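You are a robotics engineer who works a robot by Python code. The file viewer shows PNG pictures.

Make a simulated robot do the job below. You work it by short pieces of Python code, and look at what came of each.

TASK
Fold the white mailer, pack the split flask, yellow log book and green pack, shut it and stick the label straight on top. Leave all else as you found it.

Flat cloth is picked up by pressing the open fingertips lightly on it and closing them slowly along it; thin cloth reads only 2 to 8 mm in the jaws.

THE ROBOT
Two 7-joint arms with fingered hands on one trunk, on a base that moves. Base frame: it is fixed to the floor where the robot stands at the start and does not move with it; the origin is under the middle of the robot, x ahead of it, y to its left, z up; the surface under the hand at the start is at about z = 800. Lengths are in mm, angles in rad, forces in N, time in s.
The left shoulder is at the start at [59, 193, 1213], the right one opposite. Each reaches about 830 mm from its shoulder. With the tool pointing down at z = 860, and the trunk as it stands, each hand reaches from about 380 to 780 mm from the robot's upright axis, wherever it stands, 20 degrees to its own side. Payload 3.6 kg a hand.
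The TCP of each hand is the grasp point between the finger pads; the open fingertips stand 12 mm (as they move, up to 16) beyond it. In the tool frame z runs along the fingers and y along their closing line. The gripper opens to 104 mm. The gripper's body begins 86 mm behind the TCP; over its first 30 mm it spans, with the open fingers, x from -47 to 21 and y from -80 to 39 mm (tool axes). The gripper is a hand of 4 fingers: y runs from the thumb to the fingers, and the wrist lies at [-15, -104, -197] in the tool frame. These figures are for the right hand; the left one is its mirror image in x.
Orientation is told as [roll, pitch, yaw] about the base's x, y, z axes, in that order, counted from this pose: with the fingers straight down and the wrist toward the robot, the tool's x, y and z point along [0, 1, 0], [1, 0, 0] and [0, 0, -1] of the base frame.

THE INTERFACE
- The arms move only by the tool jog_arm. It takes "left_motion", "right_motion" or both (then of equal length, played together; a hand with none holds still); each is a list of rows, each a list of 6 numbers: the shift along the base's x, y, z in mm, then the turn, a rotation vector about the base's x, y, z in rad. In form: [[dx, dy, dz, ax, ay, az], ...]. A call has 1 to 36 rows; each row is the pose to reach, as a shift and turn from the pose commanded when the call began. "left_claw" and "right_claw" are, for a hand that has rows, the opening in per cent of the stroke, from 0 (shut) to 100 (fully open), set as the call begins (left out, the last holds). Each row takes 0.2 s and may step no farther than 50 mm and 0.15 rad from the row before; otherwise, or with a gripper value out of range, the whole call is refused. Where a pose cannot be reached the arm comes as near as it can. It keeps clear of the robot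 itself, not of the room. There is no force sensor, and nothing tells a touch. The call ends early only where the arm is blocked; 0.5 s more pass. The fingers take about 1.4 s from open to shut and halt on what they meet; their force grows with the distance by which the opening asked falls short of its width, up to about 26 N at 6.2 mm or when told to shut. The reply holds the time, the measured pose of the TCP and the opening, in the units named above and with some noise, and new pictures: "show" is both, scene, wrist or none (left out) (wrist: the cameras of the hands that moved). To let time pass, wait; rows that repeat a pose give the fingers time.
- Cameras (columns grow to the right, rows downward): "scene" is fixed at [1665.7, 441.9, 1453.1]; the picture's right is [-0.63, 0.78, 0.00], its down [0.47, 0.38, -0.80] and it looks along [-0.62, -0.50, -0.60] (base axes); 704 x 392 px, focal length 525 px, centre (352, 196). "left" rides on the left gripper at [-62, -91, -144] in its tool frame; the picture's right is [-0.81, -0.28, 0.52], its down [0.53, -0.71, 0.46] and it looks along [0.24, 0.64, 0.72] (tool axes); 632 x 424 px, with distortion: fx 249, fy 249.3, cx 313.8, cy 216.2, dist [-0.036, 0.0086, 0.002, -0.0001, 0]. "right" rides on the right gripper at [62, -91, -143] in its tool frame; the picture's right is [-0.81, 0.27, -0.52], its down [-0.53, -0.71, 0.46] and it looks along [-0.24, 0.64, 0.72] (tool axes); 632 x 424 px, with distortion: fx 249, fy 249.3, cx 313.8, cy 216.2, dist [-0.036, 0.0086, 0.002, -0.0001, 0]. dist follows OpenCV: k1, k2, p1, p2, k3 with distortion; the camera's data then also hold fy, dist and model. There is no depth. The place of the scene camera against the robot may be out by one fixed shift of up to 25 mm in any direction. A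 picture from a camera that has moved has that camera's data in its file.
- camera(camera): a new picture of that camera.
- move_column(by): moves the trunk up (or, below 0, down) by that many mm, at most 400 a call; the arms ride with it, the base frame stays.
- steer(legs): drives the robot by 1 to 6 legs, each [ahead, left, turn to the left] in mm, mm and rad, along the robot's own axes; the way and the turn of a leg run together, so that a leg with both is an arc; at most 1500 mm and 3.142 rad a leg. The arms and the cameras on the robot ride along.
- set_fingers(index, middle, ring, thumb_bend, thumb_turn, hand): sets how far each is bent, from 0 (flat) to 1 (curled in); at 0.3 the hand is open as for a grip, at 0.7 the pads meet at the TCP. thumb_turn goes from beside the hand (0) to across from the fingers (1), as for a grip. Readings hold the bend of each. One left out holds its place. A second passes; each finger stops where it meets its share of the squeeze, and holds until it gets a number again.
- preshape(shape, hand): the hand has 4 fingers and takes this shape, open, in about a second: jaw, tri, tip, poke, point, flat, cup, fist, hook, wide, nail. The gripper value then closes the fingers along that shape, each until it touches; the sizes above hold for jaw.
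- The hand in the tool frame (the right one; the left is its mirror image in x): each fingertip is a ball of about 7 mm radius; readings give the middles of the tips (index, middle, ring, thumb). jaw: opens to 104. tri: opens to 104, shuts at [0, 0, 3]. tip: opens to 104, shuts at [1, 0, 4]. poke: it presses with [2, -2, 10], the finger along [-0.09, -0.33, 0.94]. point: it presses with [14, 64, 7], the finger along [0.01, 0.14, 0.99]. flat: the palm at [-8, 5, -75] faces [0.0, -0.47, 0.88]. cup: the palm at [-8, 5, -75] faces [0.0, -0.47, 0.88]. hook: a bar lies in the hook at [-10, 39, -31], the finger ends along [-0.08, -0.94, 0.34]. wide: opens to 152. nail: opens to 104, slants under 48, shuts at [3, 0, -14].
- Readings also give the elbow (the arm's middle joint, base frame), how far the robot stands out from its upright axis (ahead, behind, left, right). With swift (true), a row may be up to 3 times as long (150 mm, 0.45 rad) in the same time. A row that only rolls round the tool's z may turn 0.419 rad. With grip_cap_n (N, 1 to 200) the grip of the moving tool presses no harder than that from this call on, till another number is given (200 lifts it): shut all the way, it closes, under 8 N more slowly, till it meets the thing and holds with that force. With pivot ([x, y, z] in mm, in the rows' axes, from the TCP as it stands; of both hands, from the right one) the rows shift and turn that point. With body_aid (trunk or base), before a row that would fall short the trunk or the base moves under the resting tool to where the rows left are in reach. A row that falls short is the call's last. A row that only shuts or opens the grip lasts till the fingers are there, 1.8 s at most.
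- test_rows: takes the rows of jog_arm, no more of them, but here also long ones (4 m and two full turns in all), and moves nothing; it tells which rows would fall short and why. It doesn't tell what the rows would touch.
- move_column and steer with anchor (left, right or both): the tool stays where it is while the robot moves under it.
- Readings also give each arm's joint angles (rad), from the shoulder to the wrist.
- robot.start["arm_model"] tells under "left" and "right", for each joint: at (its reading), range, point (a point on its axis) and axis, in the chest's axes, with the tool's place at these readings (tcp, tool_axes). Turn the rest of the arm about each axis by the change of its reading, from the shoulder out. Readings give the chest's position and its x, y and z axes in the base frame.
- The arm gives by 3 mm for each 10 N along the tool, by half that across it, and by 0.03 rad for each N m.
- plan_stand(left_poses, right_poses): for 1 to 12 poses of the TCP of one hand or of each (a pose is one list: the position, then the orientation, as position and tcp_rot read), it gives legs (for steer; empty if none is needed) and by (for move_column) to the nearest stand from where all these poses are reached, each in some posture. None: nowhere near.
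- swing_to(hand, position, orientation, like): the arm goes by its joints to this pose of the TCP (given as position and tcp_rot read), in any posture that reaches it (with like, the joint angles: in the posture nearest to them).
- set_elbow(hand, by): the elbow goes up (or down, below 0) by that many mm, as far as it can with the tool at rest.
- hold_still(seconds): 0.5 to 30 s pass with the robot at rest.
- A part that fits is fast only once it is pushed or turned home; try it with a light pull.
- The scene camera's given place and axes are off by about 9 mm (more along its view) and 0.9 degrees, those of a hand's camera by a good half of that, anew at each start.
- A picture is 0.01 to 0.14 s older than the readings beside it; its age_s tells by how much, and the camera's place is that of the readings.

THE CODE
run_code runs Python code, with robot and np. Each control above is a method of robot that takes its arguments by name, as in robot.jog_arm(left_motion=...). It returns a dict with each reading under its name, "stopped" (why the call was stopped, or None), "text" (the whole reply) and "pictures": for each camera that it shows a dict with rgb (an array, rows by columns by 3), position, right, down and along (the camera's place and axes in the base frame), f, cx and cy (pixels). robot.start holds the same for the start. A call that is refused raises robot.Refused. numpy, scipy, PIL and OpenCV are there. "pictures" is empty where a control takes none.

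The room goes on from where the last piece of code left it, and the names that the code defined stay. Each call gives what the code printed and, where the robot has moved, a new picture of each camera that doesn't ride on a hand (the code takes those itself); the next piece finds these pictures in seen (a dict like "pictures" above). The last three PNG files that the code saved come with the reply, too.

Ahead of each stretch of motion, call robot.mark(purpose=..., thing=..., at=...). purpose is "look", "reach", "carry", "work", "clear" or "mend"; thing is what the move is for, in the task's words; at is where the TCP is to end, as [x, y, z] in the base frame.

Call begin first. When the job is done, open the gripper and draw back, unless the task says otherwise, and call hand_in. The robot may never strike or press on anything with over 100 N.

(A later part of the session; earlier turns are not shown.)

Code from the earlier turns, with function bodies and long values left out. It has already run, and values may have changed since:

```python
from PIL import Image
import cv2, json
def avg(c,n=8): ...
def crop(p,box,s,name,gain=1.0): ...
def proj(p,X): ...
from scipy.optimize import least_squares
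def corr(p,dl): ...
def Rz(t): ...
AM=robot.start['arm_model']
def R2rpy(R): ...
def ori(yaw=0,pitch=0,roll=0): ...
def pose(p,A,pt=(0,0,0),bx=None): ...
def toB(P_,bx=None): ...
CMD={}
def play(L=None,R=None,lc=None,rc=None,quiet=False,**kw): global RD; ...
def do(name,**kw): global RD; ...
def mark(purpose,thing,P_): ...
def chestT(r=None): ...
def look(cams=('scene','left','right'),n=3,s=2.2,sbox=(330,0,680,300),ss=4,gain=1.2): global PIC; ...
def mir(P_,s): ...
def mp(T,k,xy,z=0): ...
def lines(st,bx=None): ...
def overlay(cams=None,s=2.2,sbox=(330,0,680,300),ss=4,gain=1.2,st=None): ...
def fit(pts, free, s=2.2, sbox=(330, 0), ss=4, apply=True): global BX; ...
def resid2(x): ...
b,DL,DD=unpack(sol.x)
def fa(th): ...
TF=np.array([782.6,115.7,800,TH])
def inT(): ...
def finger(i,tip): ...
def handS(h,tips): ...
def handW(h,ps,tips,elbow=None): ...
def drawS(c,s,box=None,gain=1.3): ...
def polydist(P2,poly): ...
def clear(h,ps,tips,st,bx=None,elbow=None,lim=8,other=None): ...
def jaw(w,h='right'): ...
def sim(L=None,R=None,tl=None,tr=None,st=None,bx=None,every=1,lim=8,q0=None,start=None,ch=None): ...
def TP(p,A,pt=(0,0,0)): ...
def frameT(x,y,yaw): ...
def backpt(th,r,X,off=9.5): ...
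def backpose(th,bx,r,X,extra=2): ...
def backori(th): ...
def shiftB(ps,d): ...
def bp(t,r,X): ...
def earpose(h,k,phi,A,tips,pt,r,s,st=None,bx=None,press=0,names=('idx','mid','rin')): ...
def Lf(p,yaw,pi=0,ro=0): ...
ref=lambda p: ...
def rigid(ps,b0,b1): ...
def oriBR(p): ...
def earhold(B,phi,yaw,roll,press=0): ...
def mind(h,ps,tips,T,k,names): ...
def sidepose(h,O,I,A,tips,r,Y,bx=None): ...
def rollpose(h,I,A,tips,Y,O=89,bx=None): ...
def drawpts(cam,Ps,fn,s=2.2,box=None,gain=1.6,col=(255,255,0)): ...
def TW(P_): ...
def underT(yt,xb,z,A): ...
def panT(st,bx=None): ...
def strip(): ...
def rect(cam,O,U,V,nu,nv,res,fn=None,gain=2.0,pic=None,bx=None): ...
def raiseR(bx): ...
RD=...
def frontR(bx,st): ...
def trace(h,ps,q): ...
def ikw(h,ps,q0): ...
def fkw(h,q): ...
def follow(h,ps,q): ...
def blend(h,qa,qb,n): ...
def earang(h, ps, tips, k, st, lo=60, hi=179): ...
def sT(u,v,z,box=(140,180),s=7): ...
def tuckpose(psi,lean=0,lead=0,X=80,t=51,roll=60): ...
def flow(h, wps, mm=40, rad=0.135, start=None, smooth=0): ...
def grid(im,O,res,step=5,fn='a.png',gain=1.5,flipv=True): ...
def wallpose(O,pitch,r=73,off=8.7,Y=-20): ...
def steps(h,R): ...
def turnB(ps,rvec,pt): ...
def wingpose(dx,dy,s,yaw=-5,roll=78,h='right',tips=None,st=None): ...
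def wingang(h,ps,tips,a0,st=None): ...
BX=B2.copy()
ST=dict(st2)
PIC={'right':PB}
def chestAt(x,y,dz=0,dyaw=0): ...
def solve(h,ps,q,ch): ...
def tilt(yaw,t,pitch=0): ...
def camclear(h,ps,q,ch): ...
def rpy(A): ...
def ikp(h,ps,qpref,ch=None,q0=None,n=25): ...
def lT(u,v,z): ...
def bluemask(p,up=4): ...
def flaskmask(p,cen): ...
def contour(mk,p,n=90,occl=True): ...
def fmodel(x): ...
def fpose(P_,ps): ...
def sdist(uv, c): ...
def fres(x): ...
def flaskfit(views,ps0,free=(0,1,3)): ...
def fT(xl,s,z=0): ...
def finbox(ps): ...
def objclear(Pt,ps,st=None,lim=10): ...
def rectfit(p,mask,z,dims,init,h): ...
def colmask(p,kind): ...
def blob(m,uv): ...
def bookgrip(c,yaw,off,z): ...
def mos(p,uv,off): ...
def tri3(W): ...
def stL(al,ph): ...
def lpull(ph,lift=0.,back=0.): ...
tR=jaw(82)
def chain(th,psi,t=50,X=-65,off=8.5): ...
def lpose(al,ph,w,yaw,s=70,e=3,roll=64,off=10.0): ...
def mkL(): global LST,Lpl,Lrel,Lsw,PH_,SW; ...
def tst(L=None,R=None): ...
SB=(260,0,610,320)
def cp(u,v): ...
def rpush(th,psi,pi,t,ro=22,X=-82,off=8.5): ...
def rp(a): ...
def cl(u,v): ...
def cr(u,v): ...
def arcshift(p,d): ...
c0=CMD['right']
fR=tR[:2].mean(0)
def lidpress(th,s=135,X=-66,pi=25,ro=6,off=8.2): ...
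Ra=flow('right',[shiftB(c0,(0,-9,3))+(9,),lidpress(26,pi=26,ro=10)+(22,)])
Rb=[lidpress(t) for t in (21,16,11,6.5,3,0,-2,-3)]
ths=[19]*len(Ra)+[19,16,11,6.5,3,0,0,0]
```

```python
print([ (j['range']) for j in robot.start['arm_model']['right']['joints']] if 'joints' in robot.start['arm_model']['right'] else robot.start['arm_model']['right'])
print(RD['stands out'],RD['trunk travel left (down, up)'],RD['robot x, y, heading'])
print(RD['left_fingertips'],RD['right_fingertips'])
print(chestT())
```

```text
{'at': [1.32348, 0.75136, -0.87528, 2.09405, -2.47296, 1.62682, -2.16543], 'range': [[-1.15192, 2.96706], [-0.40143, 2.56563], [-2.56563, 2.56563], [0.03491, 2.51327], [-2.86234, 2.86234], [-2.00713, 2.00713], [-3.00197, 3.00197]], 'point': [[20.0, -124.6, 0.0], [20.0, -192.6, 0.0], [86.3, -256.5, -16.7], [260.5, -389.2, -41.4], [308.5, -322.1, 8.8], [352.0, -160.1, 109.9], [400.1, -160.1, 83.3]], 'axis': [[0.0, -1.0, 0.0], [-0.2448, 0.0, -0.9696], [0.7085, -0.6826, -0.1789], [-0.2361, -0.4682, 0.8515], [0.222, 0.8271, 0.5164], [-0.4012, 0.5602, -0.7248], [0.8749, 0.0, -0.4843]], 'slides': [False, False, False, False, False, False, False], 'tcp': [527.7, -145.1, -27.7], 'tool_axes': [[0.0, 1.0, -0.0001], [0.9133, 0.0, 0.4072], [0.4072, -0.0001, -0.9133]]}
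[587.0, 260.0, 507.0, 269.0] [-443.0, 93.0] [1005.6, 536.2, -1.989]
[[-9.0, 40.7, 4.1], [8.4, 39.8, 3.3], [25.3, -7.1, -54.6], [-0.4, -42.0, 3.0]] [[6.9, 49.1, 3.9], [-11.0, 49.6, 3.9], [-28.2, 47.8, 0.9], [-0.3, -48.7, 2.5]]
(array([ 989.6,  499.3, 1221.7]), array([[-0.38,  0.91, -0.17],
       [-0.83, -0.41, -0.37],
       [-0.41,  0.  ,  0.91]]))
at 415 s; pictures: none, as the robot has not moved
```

```python
qR=np.array(RD['right_joint angles']); qL=np.array(RD['left_joint angles'])
GP=TP((263,326,75.7),ori(0,62,0))
def placeR(tiltd,Y0=58,Zl=85.5,X=0,ln=98):
    a=np.radians(tiltd); return pose((X,Y0-ln*np.cos(a),Zl+ln*np.sin(a)),ori(0,90-tiltd,0))
PL=placeR(25)
print(toB(PL[0]))
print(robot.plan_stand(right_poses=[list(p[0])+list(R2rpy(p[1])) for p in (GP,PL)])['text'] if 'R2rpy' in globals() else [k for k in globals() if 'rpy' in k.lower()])
lo,hi=np.array(AM['right']['range']).T
for (x,y,dz,dy) in [(-113,-462,0,0),(-113,-420,-120,0),(-113,-420,-120,-10),(-60,-420,-100,0),(-60,-440,-100,0),(-10,-440,-60,0),(-10,-440,-100,0),(-10,-440,-60,10),(40,-440,-60,10),(40,-420,0,0),(-60,-420,-60,0)]:
    ch=chestAt(x,y,dz,dy); s=f'{(x,y,dz,dy)}'
    for ps in (GP,PL):
        q,e=ikp('right',ps,qR,ch); cc,el=camclear('right',ps,q,ch)
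        s+=f' | e{e:.0f} q{np.round(q,1)} cam{cc} el{toB(el,TF).round(0)}'
    print(s)
```

```text
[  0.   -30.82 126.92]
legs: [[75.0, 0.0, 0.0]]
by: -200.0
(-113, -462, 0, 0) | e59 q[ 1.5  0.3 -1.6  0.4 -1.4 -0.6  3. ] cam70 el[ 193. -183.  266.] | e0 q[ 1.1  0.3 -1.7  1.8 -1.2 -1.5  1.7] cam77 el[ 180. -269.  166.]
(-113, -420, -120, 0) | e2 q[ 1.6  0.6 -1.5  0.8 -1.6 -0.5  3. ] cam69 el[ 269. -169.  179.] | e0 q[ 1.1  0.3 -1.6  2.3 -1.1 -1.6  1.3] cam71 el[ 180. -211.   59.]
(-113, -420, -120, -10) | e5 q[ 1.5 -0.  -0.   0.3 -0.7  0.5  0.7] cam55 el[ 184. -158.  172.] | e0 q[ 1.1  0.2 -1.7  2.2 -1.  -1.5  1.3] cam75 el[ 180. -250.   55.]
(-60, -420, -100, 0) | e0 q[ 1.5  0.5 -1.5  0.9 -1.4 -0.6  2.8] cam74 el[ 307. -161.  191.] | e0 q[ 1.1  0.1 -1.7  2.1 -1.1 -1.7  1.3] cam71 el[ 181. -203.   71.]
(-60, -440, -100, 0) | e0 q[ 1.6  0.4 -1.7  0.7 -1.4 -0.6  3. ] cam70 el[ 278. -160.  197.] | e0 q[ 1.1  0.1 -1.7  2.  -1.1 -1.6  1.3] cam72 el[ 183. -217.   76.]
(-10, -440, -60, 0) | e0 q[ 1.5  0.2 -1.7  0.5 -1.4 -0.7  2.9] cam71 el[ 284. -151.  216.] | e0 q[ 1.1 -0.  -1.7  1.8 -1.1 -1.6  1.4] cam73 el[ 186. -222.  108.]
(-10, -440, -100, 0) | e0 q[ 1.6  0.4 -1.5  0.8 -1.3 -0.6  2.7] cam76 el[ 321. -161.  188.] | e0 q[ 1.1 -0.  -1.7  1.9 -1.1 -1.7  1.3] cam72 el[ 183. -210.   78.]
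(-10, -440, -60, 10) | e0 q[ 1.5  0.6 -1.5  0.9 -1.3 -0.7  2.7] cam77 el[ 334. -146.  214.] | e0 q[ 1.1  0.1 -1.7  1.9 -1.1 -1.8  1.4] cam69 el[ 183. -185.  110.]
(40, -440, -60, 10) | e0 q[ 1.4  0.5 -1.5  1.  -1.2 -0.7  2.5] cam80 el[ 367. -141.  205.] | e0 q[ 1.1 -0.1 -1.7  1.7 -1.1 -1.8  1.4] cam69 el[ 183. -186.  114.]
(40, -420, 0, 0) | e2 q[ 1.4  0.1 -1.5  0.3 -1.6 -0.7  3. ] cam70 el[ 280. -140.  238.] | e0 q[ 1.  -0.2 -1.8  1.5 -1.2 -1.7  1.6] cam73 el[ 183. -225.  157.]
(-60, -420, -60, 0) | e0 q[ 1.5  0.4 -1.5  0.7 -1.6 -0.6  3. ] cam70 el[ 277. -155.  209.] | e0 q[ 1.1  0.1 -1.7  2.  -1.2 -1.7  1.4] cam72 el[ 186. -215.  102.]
at 415 s; pictures: scene
```

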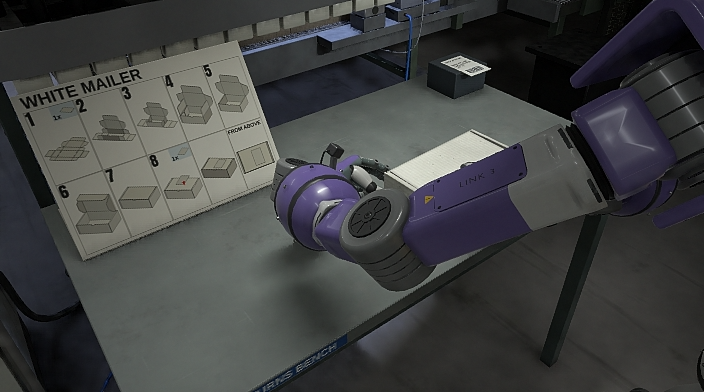

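```python
p=avg('scene',16)
src=np.float32([[5,86],[237,41],[276,183],[82,258]]); W,H=1500,960
Hm=cv2.getPerspectiveTransform(np.float32([[0,0],[W,0],[W,H],[0,H]]),src)
im=cv2.warpPerspective(p['rgb'],Hm,(W+80,H),flags=cv2.INTER_CUBIC|cv2.WARP_INVERSE_MAP)
Image.fromarray((im*1.6).clip(0,255).astype(np.uint8)).save('card.png')
crop(p,(415,40,505,105),14,'lab.png',1.1)
```

```text
at 415 s; pictures: card.png, lab.png
```

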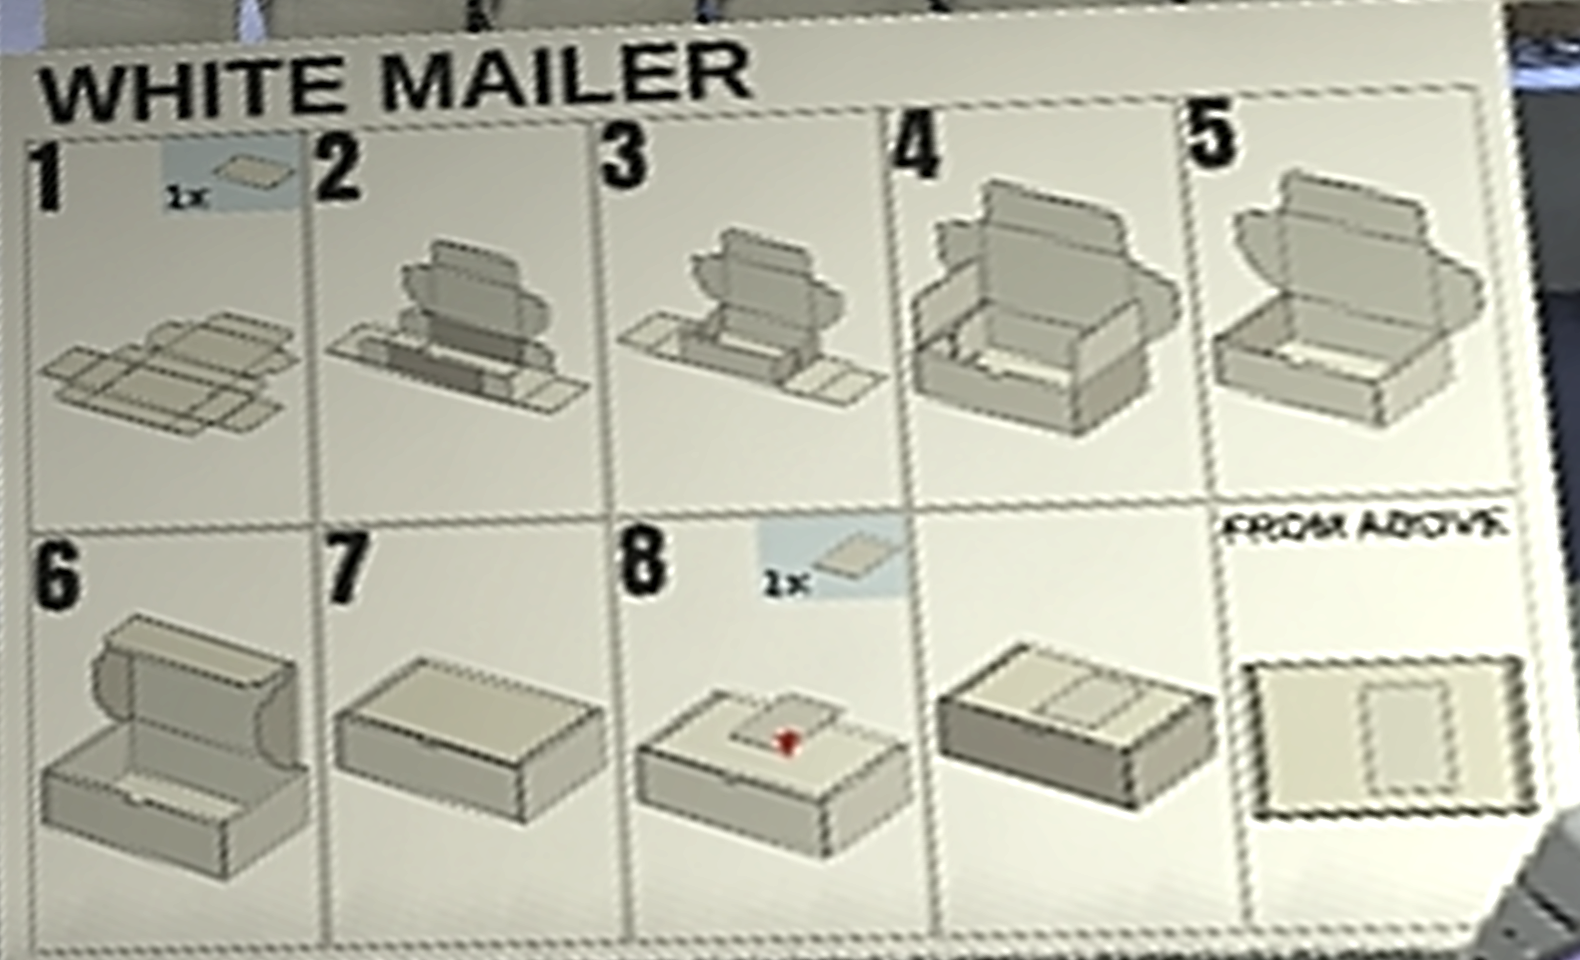

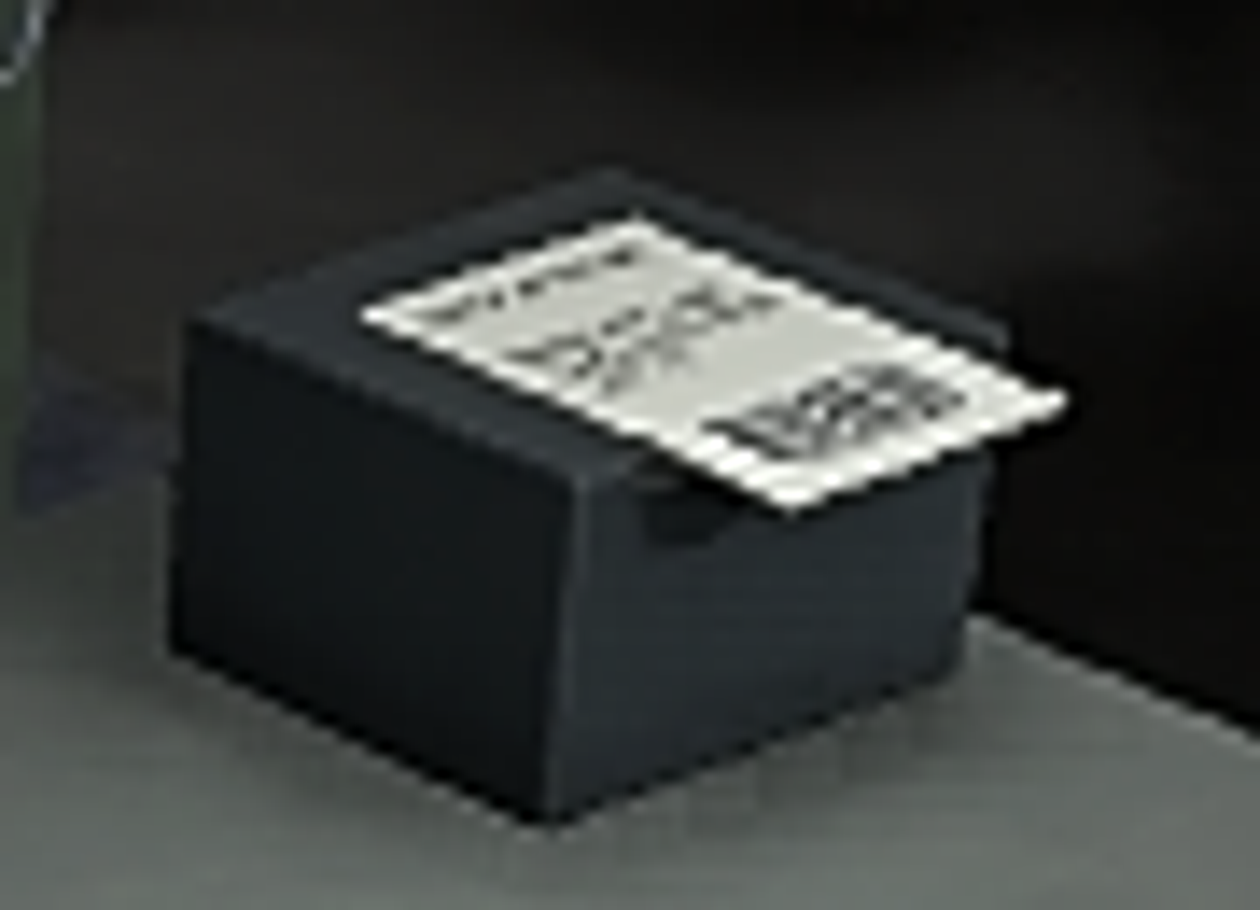

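```python
R_=[shiftB(CMD['right'],(0,0,z)) for z in (5,11,19,28)]
L_=[shiftB(CMD['left'],d) for d in ((-2,5,0),(-7,10,3),(-15,14,10),(-25,16,22))]
print(tst(L_,R_))
mark('clear','white mailer',R_[-1]); play(L_,R_)
look(['scene','left','right'],4,sbox=SB)
```

```text
every row is in reach
left tcp [-153.9   69.6   83. ] err [-0.8  0.4 -2.5] [-4. -2.  3.] w 68.1 bend [0.44, 0.45, 0.95, 0.44, 0.99] elbow [-364. -199.  251.]
   tips [[-125.8, 100.7, 85.2], [-134.7, 103.4, 70.4], [-208.7, 95.0, 87.7], [-173.2, 32.3, 85.8]] q [ 1.09  0.83 -0.68  0.96  2.19 -1.27 -0.34]
right tcp [ -68.6 -100.2   99.5] err [-0.7 -1.   1.2] [-3.  2. -0.] w 83.7 bend [0.38, 0.39, 0.38, 0.38, 0.98] elbow [ 249. -283.  157.]
   tips [[-75.8, -54.3, 117.3], [-57.9, -55.0, 115.1], [-40.6, -55.2, 116.0], [-68.6, -143.3, 76.8]] q [ 1.04  0.13 -1.54  2.09 -0.43 -1.68  1.36]
t 416.7 stopped None chest [  11. -444.  422.] {"left joints allow a turn about the tool's z of": [0.349, -2.094], "right joints allow a turn about the tool's z of": [1.047, -2.094]}
at 417 s; pictures: scene, scene.png, left.png, right.png
```

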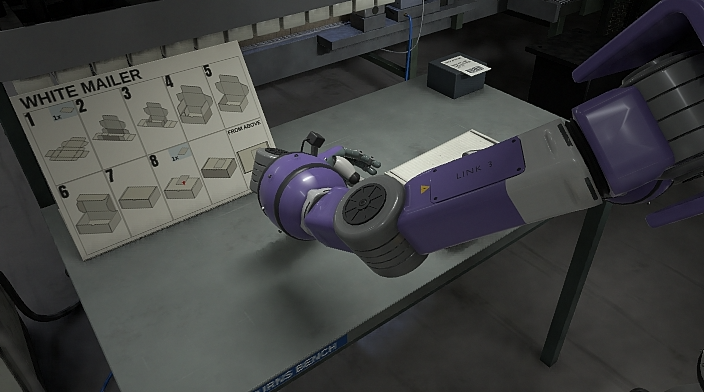

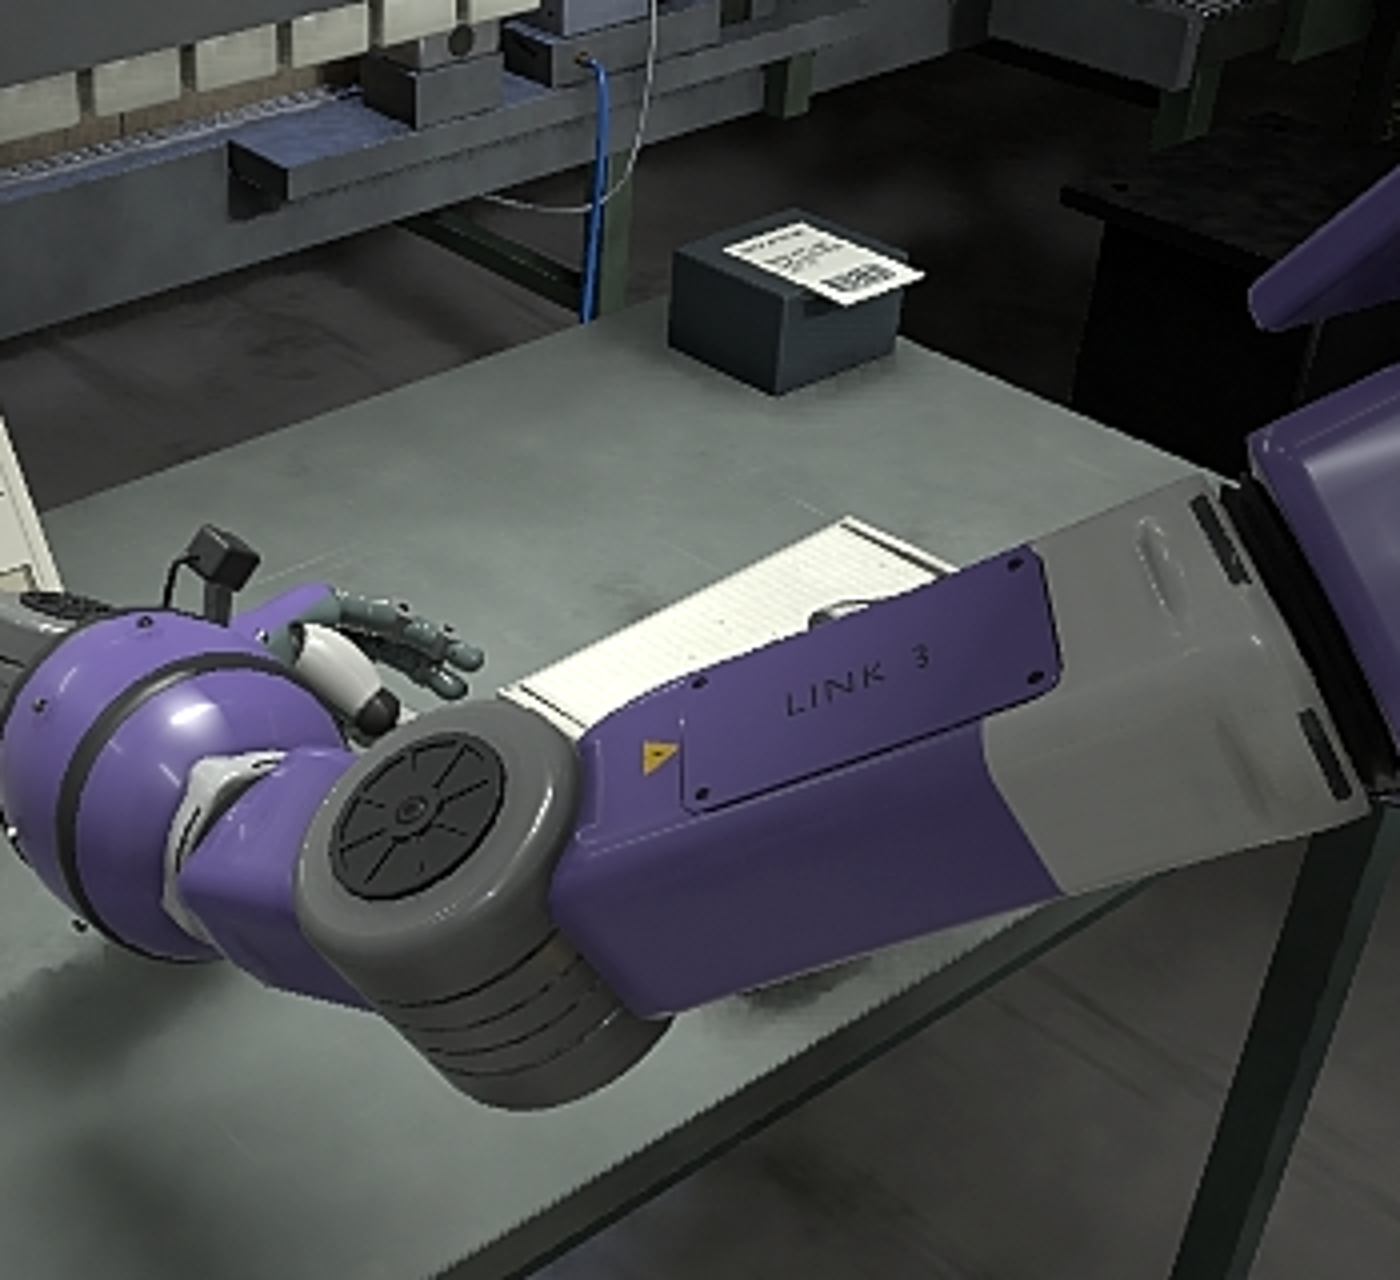

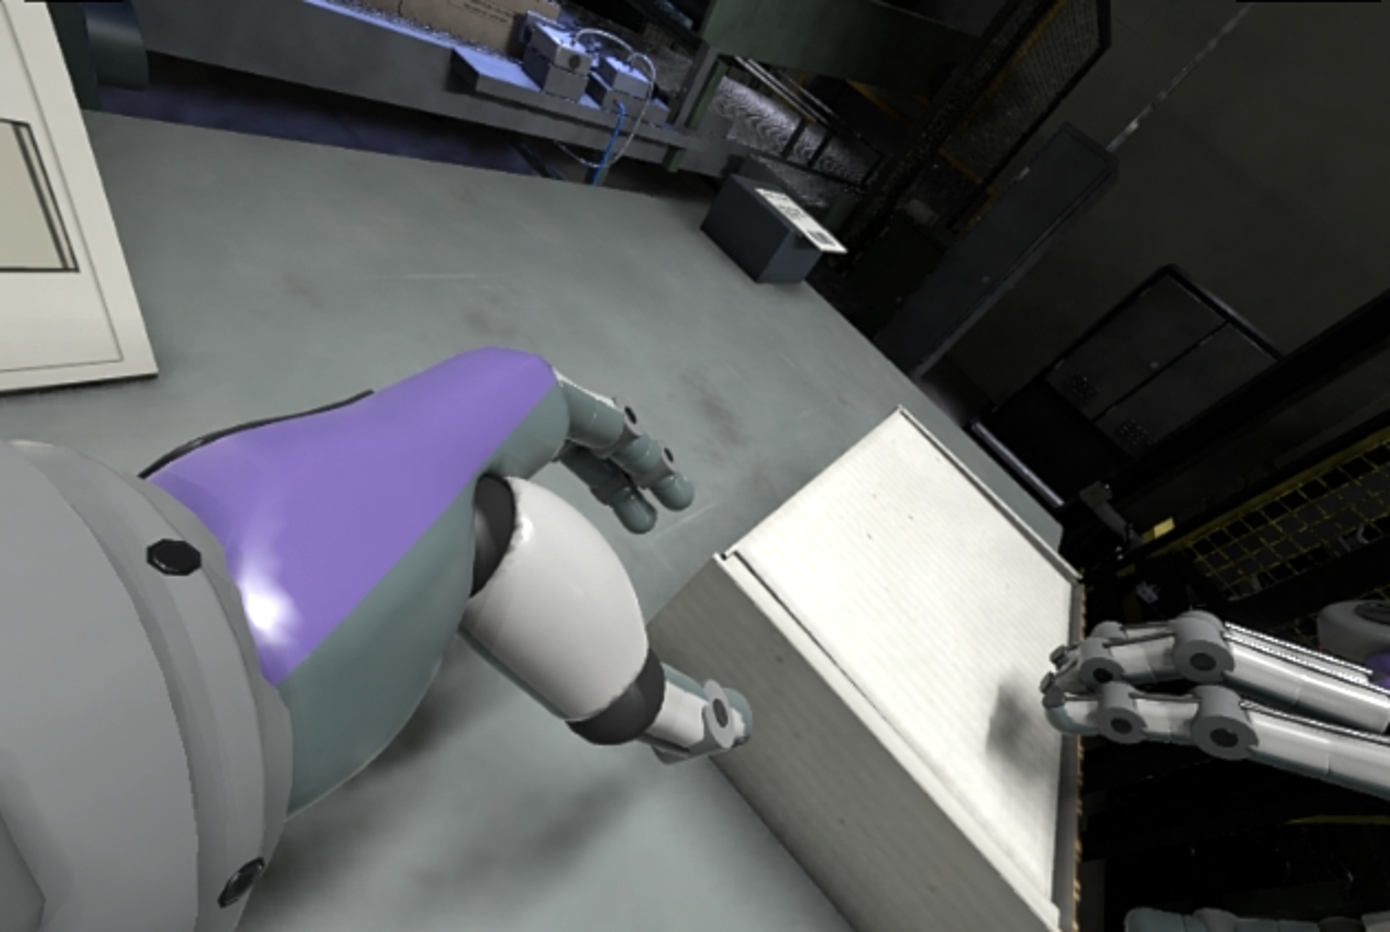

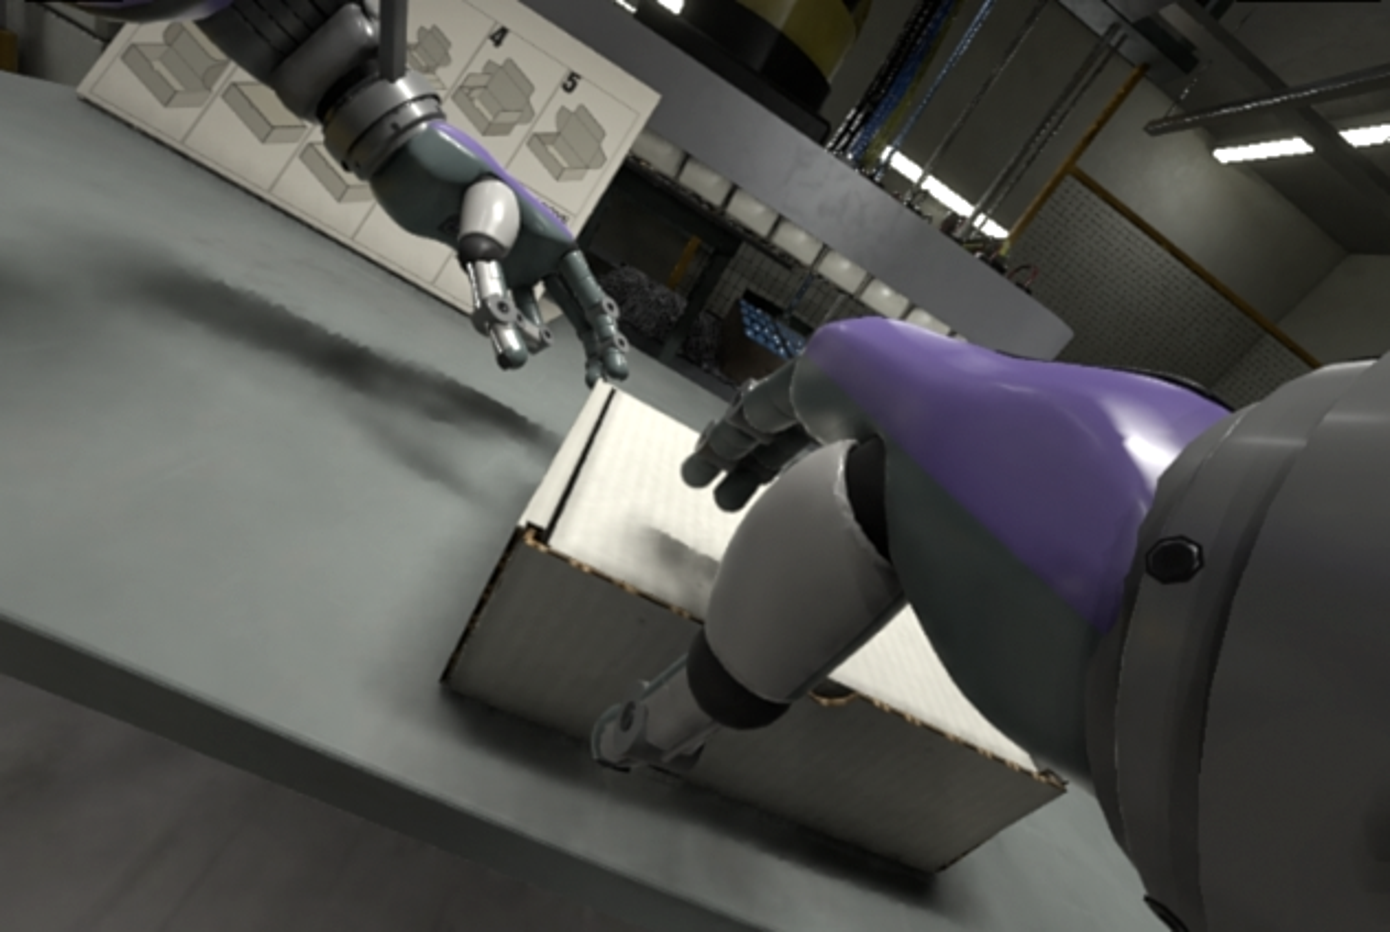

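```python
qR=np.array(RD['right_joint angles']); qL=np.array(RD['left_joint angles'])
ch=chestAt(-20,-440,-90,0)
for A_ in [(-31,0,-58),(-31,0,-35),(-31,-15,-35),(-45,-10,-35),(-60,0,-25),(-60,15,-15),(-45,0,-45),(-80,20,0),(-70,25,-10)]:
    ps=pose((14,50,92),ori(*A_),(8.6,7,3.8)); q,e=ikp('left',ps,qL,ch); cc,el=camclear('left',ps,q,ch)
    T=toB(tri3(0)@ps[1].T+ps[0])
    print(A_,round(e),np.round(q,1),cc,toB(el).round(0),T[[0,1,3]].round(0).tolist(),'cam',toB(ps[0]+ps[1]@np.array([-62,-91,-144])).round(0))
print(AM['left']['range'])
for ps in (GP,placeR(25,X=14)):
    q,e=ikp('right',ps,qR,ch); print(round(e),q.round(2),camclear('right',ps,q,ch)[0],toB(camclear('right',ps,q,ch)[1],TF).round(0))
overlay(['left','right'],sbox=SB)
```

```text
(-31, 0, -58) 0 [ 1.   1.1 -0.7  1.7  2.1 -0.9  0. ] 46 [-324. -214.  198.] [[22.0, 45.0, 107.0], [14.0, 50.0, 92.0], [10.0, 36.0, 100.0]] cam [-112.   11.  230.]
(-31, 0, -35) 0 [ 1.1  1.1 -0.7  1.9  1.6 -1.   0.4] 58 [-326. -207.  214.] [[26.0, 43.0, 102.0], [14.0, 50.0, 92.0], [12.0, 35.0, 98.0]] cam [-60. -20. 254.]
(-31, -15, -35) 0 [ 1.3  1.  -0.7  1.7  1.6 -1.3  0.5] 58 [-293. -169.  208.] [[27.0, 45.0, 102.0], [14.0, 50.0, 92.0], [13.0, 36.0, 101.0]] cam [-36.  19. 273.]
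(-45, -10, -35) 0 [ 1.3  0.9 -0.7  1.6  1.7 -1.4  0.2] 42 [-282. -160.  206.] [[25.0, 41.0, 102.0], [14.0, 50.0, 92.0], [10.0, 36.0, 100.0]] cam [-53.  21. 268.]
(-60, 0, -25) 0 [ 1.3  0.9 -0.7  1.7  1.7 -1.3 -0.2] 22 [-283. -162.  203.] [[22.0, 36.0, 99.0], [14.0, 50.0, 92.0], [6.0, 37.0, 96.0]] cam [-70.  -0. 256.]
(-60, 15, -15) 0 [ 1.1  1.1 -0.6  1.9  1.8 -1.  -0.4] 28 [-324. -207.  208.] [[21.0, 35.0, 96.0], [14.0, 50.0, 92.0], [6.0, 36.0, 91.0]] cam [-89. -44. 222.]
(-45, 0, -45) 0 [ 1.2  1.  -0.7  1.6  2.  -1.2 -0. ] 35 [-299. -182.  197.] [[23.0, 41.0, 104.0], [14.0, 50.0, 92.0], [8.0, 36.0, 99.0]] cam [-94.  19. 246.]
(-80, 20, 0) 0 [ 1.   1.1 -0.6  1.8  1.9 -1.  -0.8] 10 [-321. -209.  201.] [[17.0, 33.0, 92.0], [14.0, 50.0, 92.0], [2.0, 39.0, 88.0]] cam [-114.  -44.  197.]
(-70, 25, -10) 0 [ 1.   1.1 -0.6  1.8  2.  -0.9 -0.8] 16 [-326. -219.  198.] [[19.0, 34.0, 95.0], [14.0, 50.0, 92.0], [4.0, 38.0, 88.0]] cam [-117.  -44.  194.]
[[-1.15192, 2.96706], [-0.40143, 2.56563], [-2.56563, 2.56563], [0.03491, 2.51327], [-2.86234, 2.86234], [-2.00713, 2.00713], [-3.00197, 3.00197]]
0 [ 1.56  0.35 -1.6   0.71 -1.32 -0.61  2.79] 74 [ 307. -159.  197.]
0 [ 1.14  0.04 -1.69  1.95 -1.08 -1.66  1.37] 72 [ 198. -212.   86.]
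at 417 s; pictures: left.png, right.png
```

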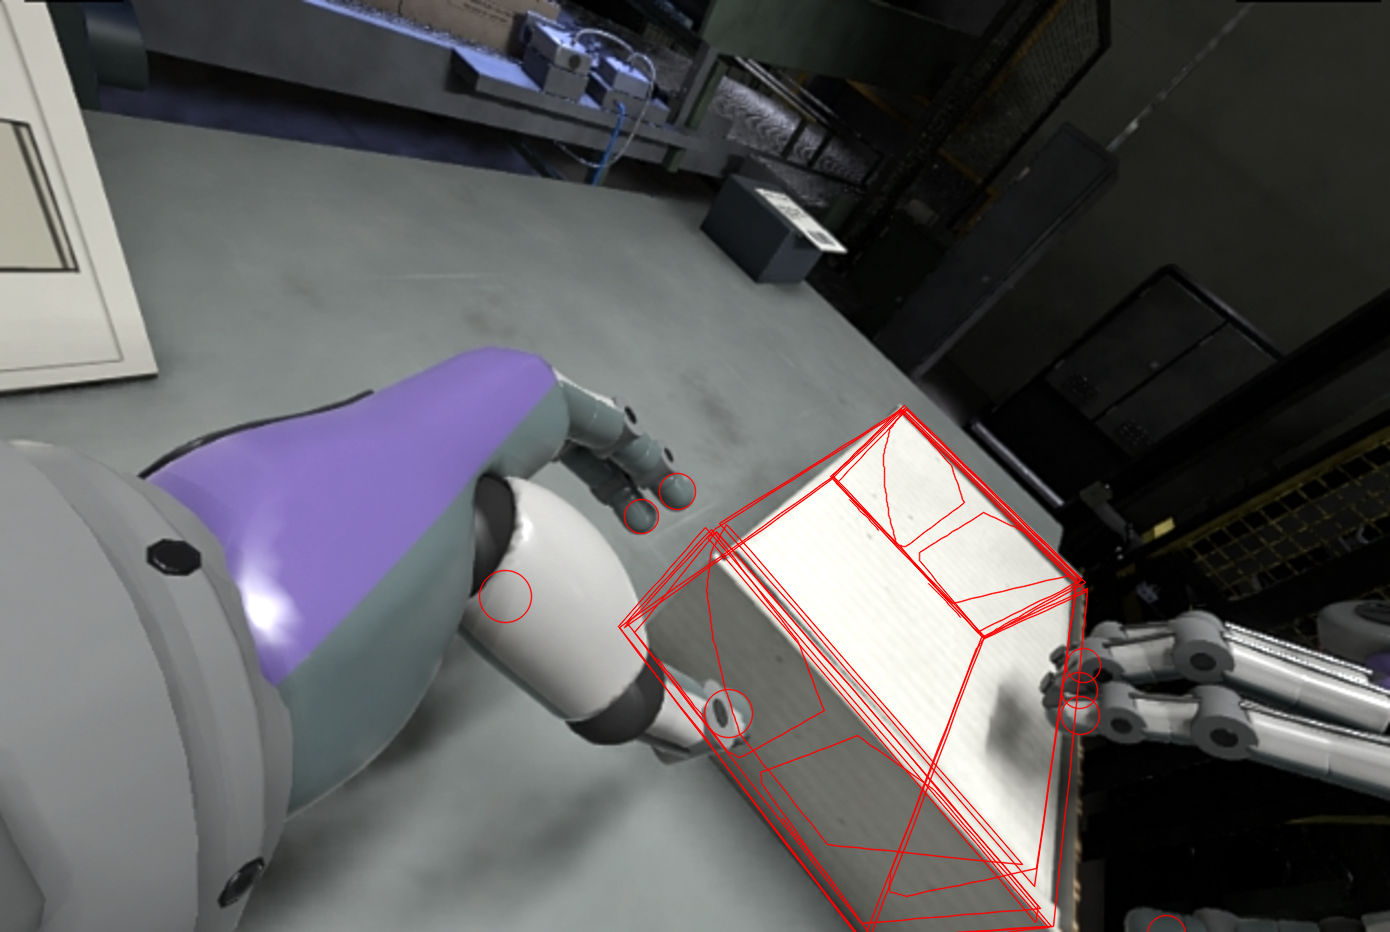

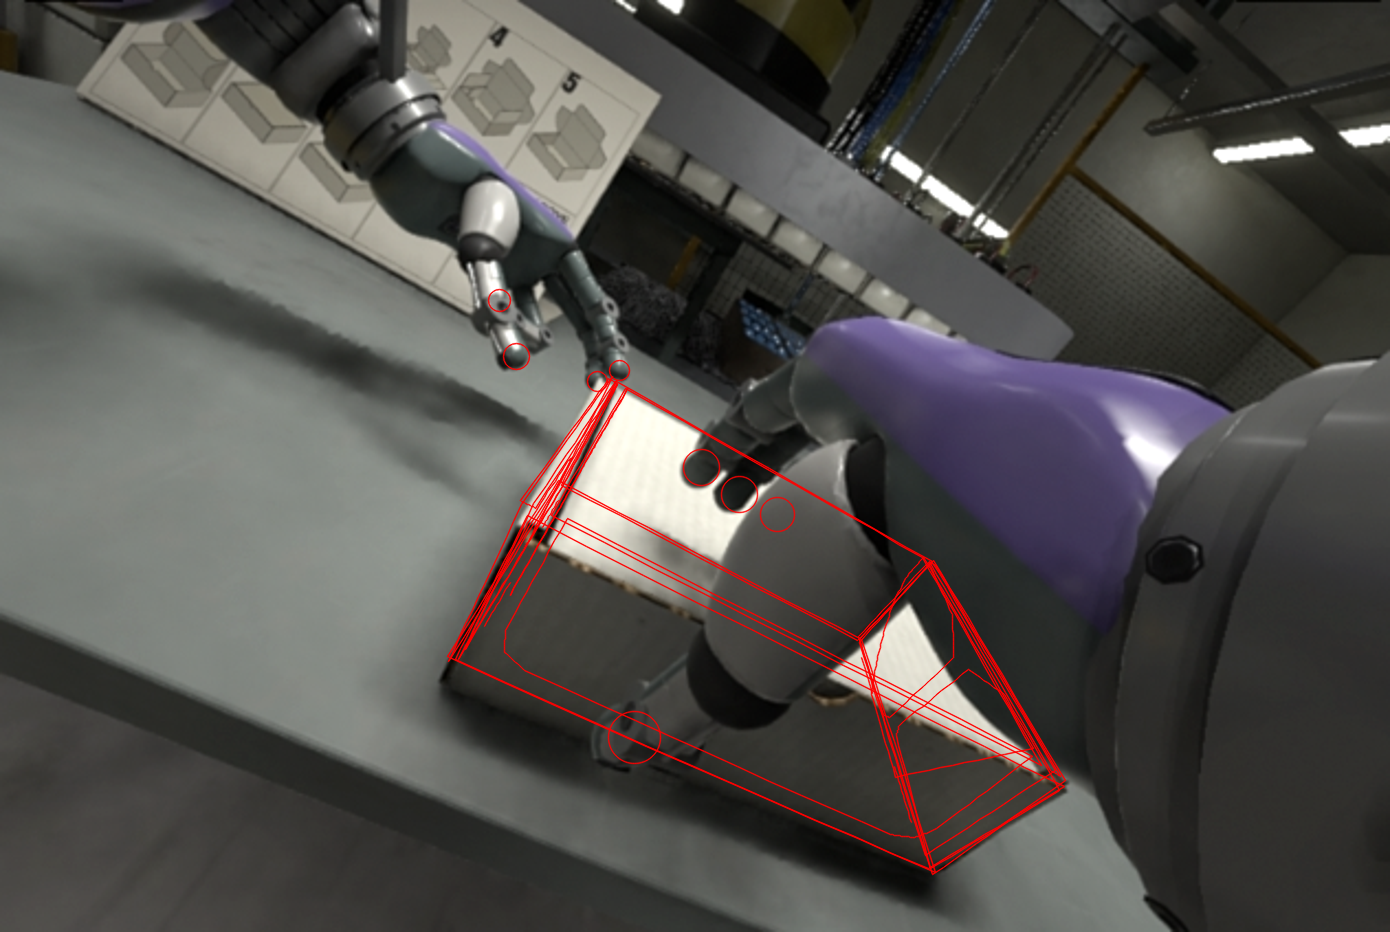

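```python
def fitbox(pts,apply=True,s=2.2,ss=4,sbox=SB):
    global BX
    Q={c:corr(PIC[c],DL[c]) for c in PIC}
    def bxof(x): return np.r_[BX[:3]+Rz(BX[3])@[x[0],x[1],0],BX[3]+np.radians(x[2])]
    def f(x):
        b=bxof(x); r=[]
        for c,P_,uv in pts:
            uv=np.array(uv)/ss+sbox[:2] if c=='scene' else np.array(uv)/s
            r+=list(proj(Q[c],Rz(b[3])@np.array(P_,float)+b[:3])-uv)
        return np.array(r)
    so=least_squares(f,np.zeros(3),loss='soft_l1'); print(so.x.round(1),so.fun.reshape(-1,2).round(1).tolist())
    if apply: BX=bxof(so.x); print('table',toB(BX[:3],TF).round(1),np.degrees(BX[3]-TF[3]).round(2))
fitbox([('right',(-126.3,-82,0),(442,681)),('right',(126.3,-82,0),(938,868)),('right',(-126.3,81,86),(599,380)),
        ('left',(-126.3,81,86),(716,556)),('left',(126.3,81,86),(899,405)),('scene',(-126.3,81,86),(498,691)),('scene',(126.3,81,86),(847,517))])
ST['F']=87
overlay(sbox=SB)
```

```text
[-1.9 -2.7  3.1] [[-0.3, -0.0], [-2.4, -0.4], [1.1, -2.0], [1.4, -0.1], [1.0, -0.5], [0.8, 0.0], [-0.4, -0.2]]
table [-120.1   19.1    0. ] 3.17
at 417 s; pictures: scene.png, left.png, right.png
```

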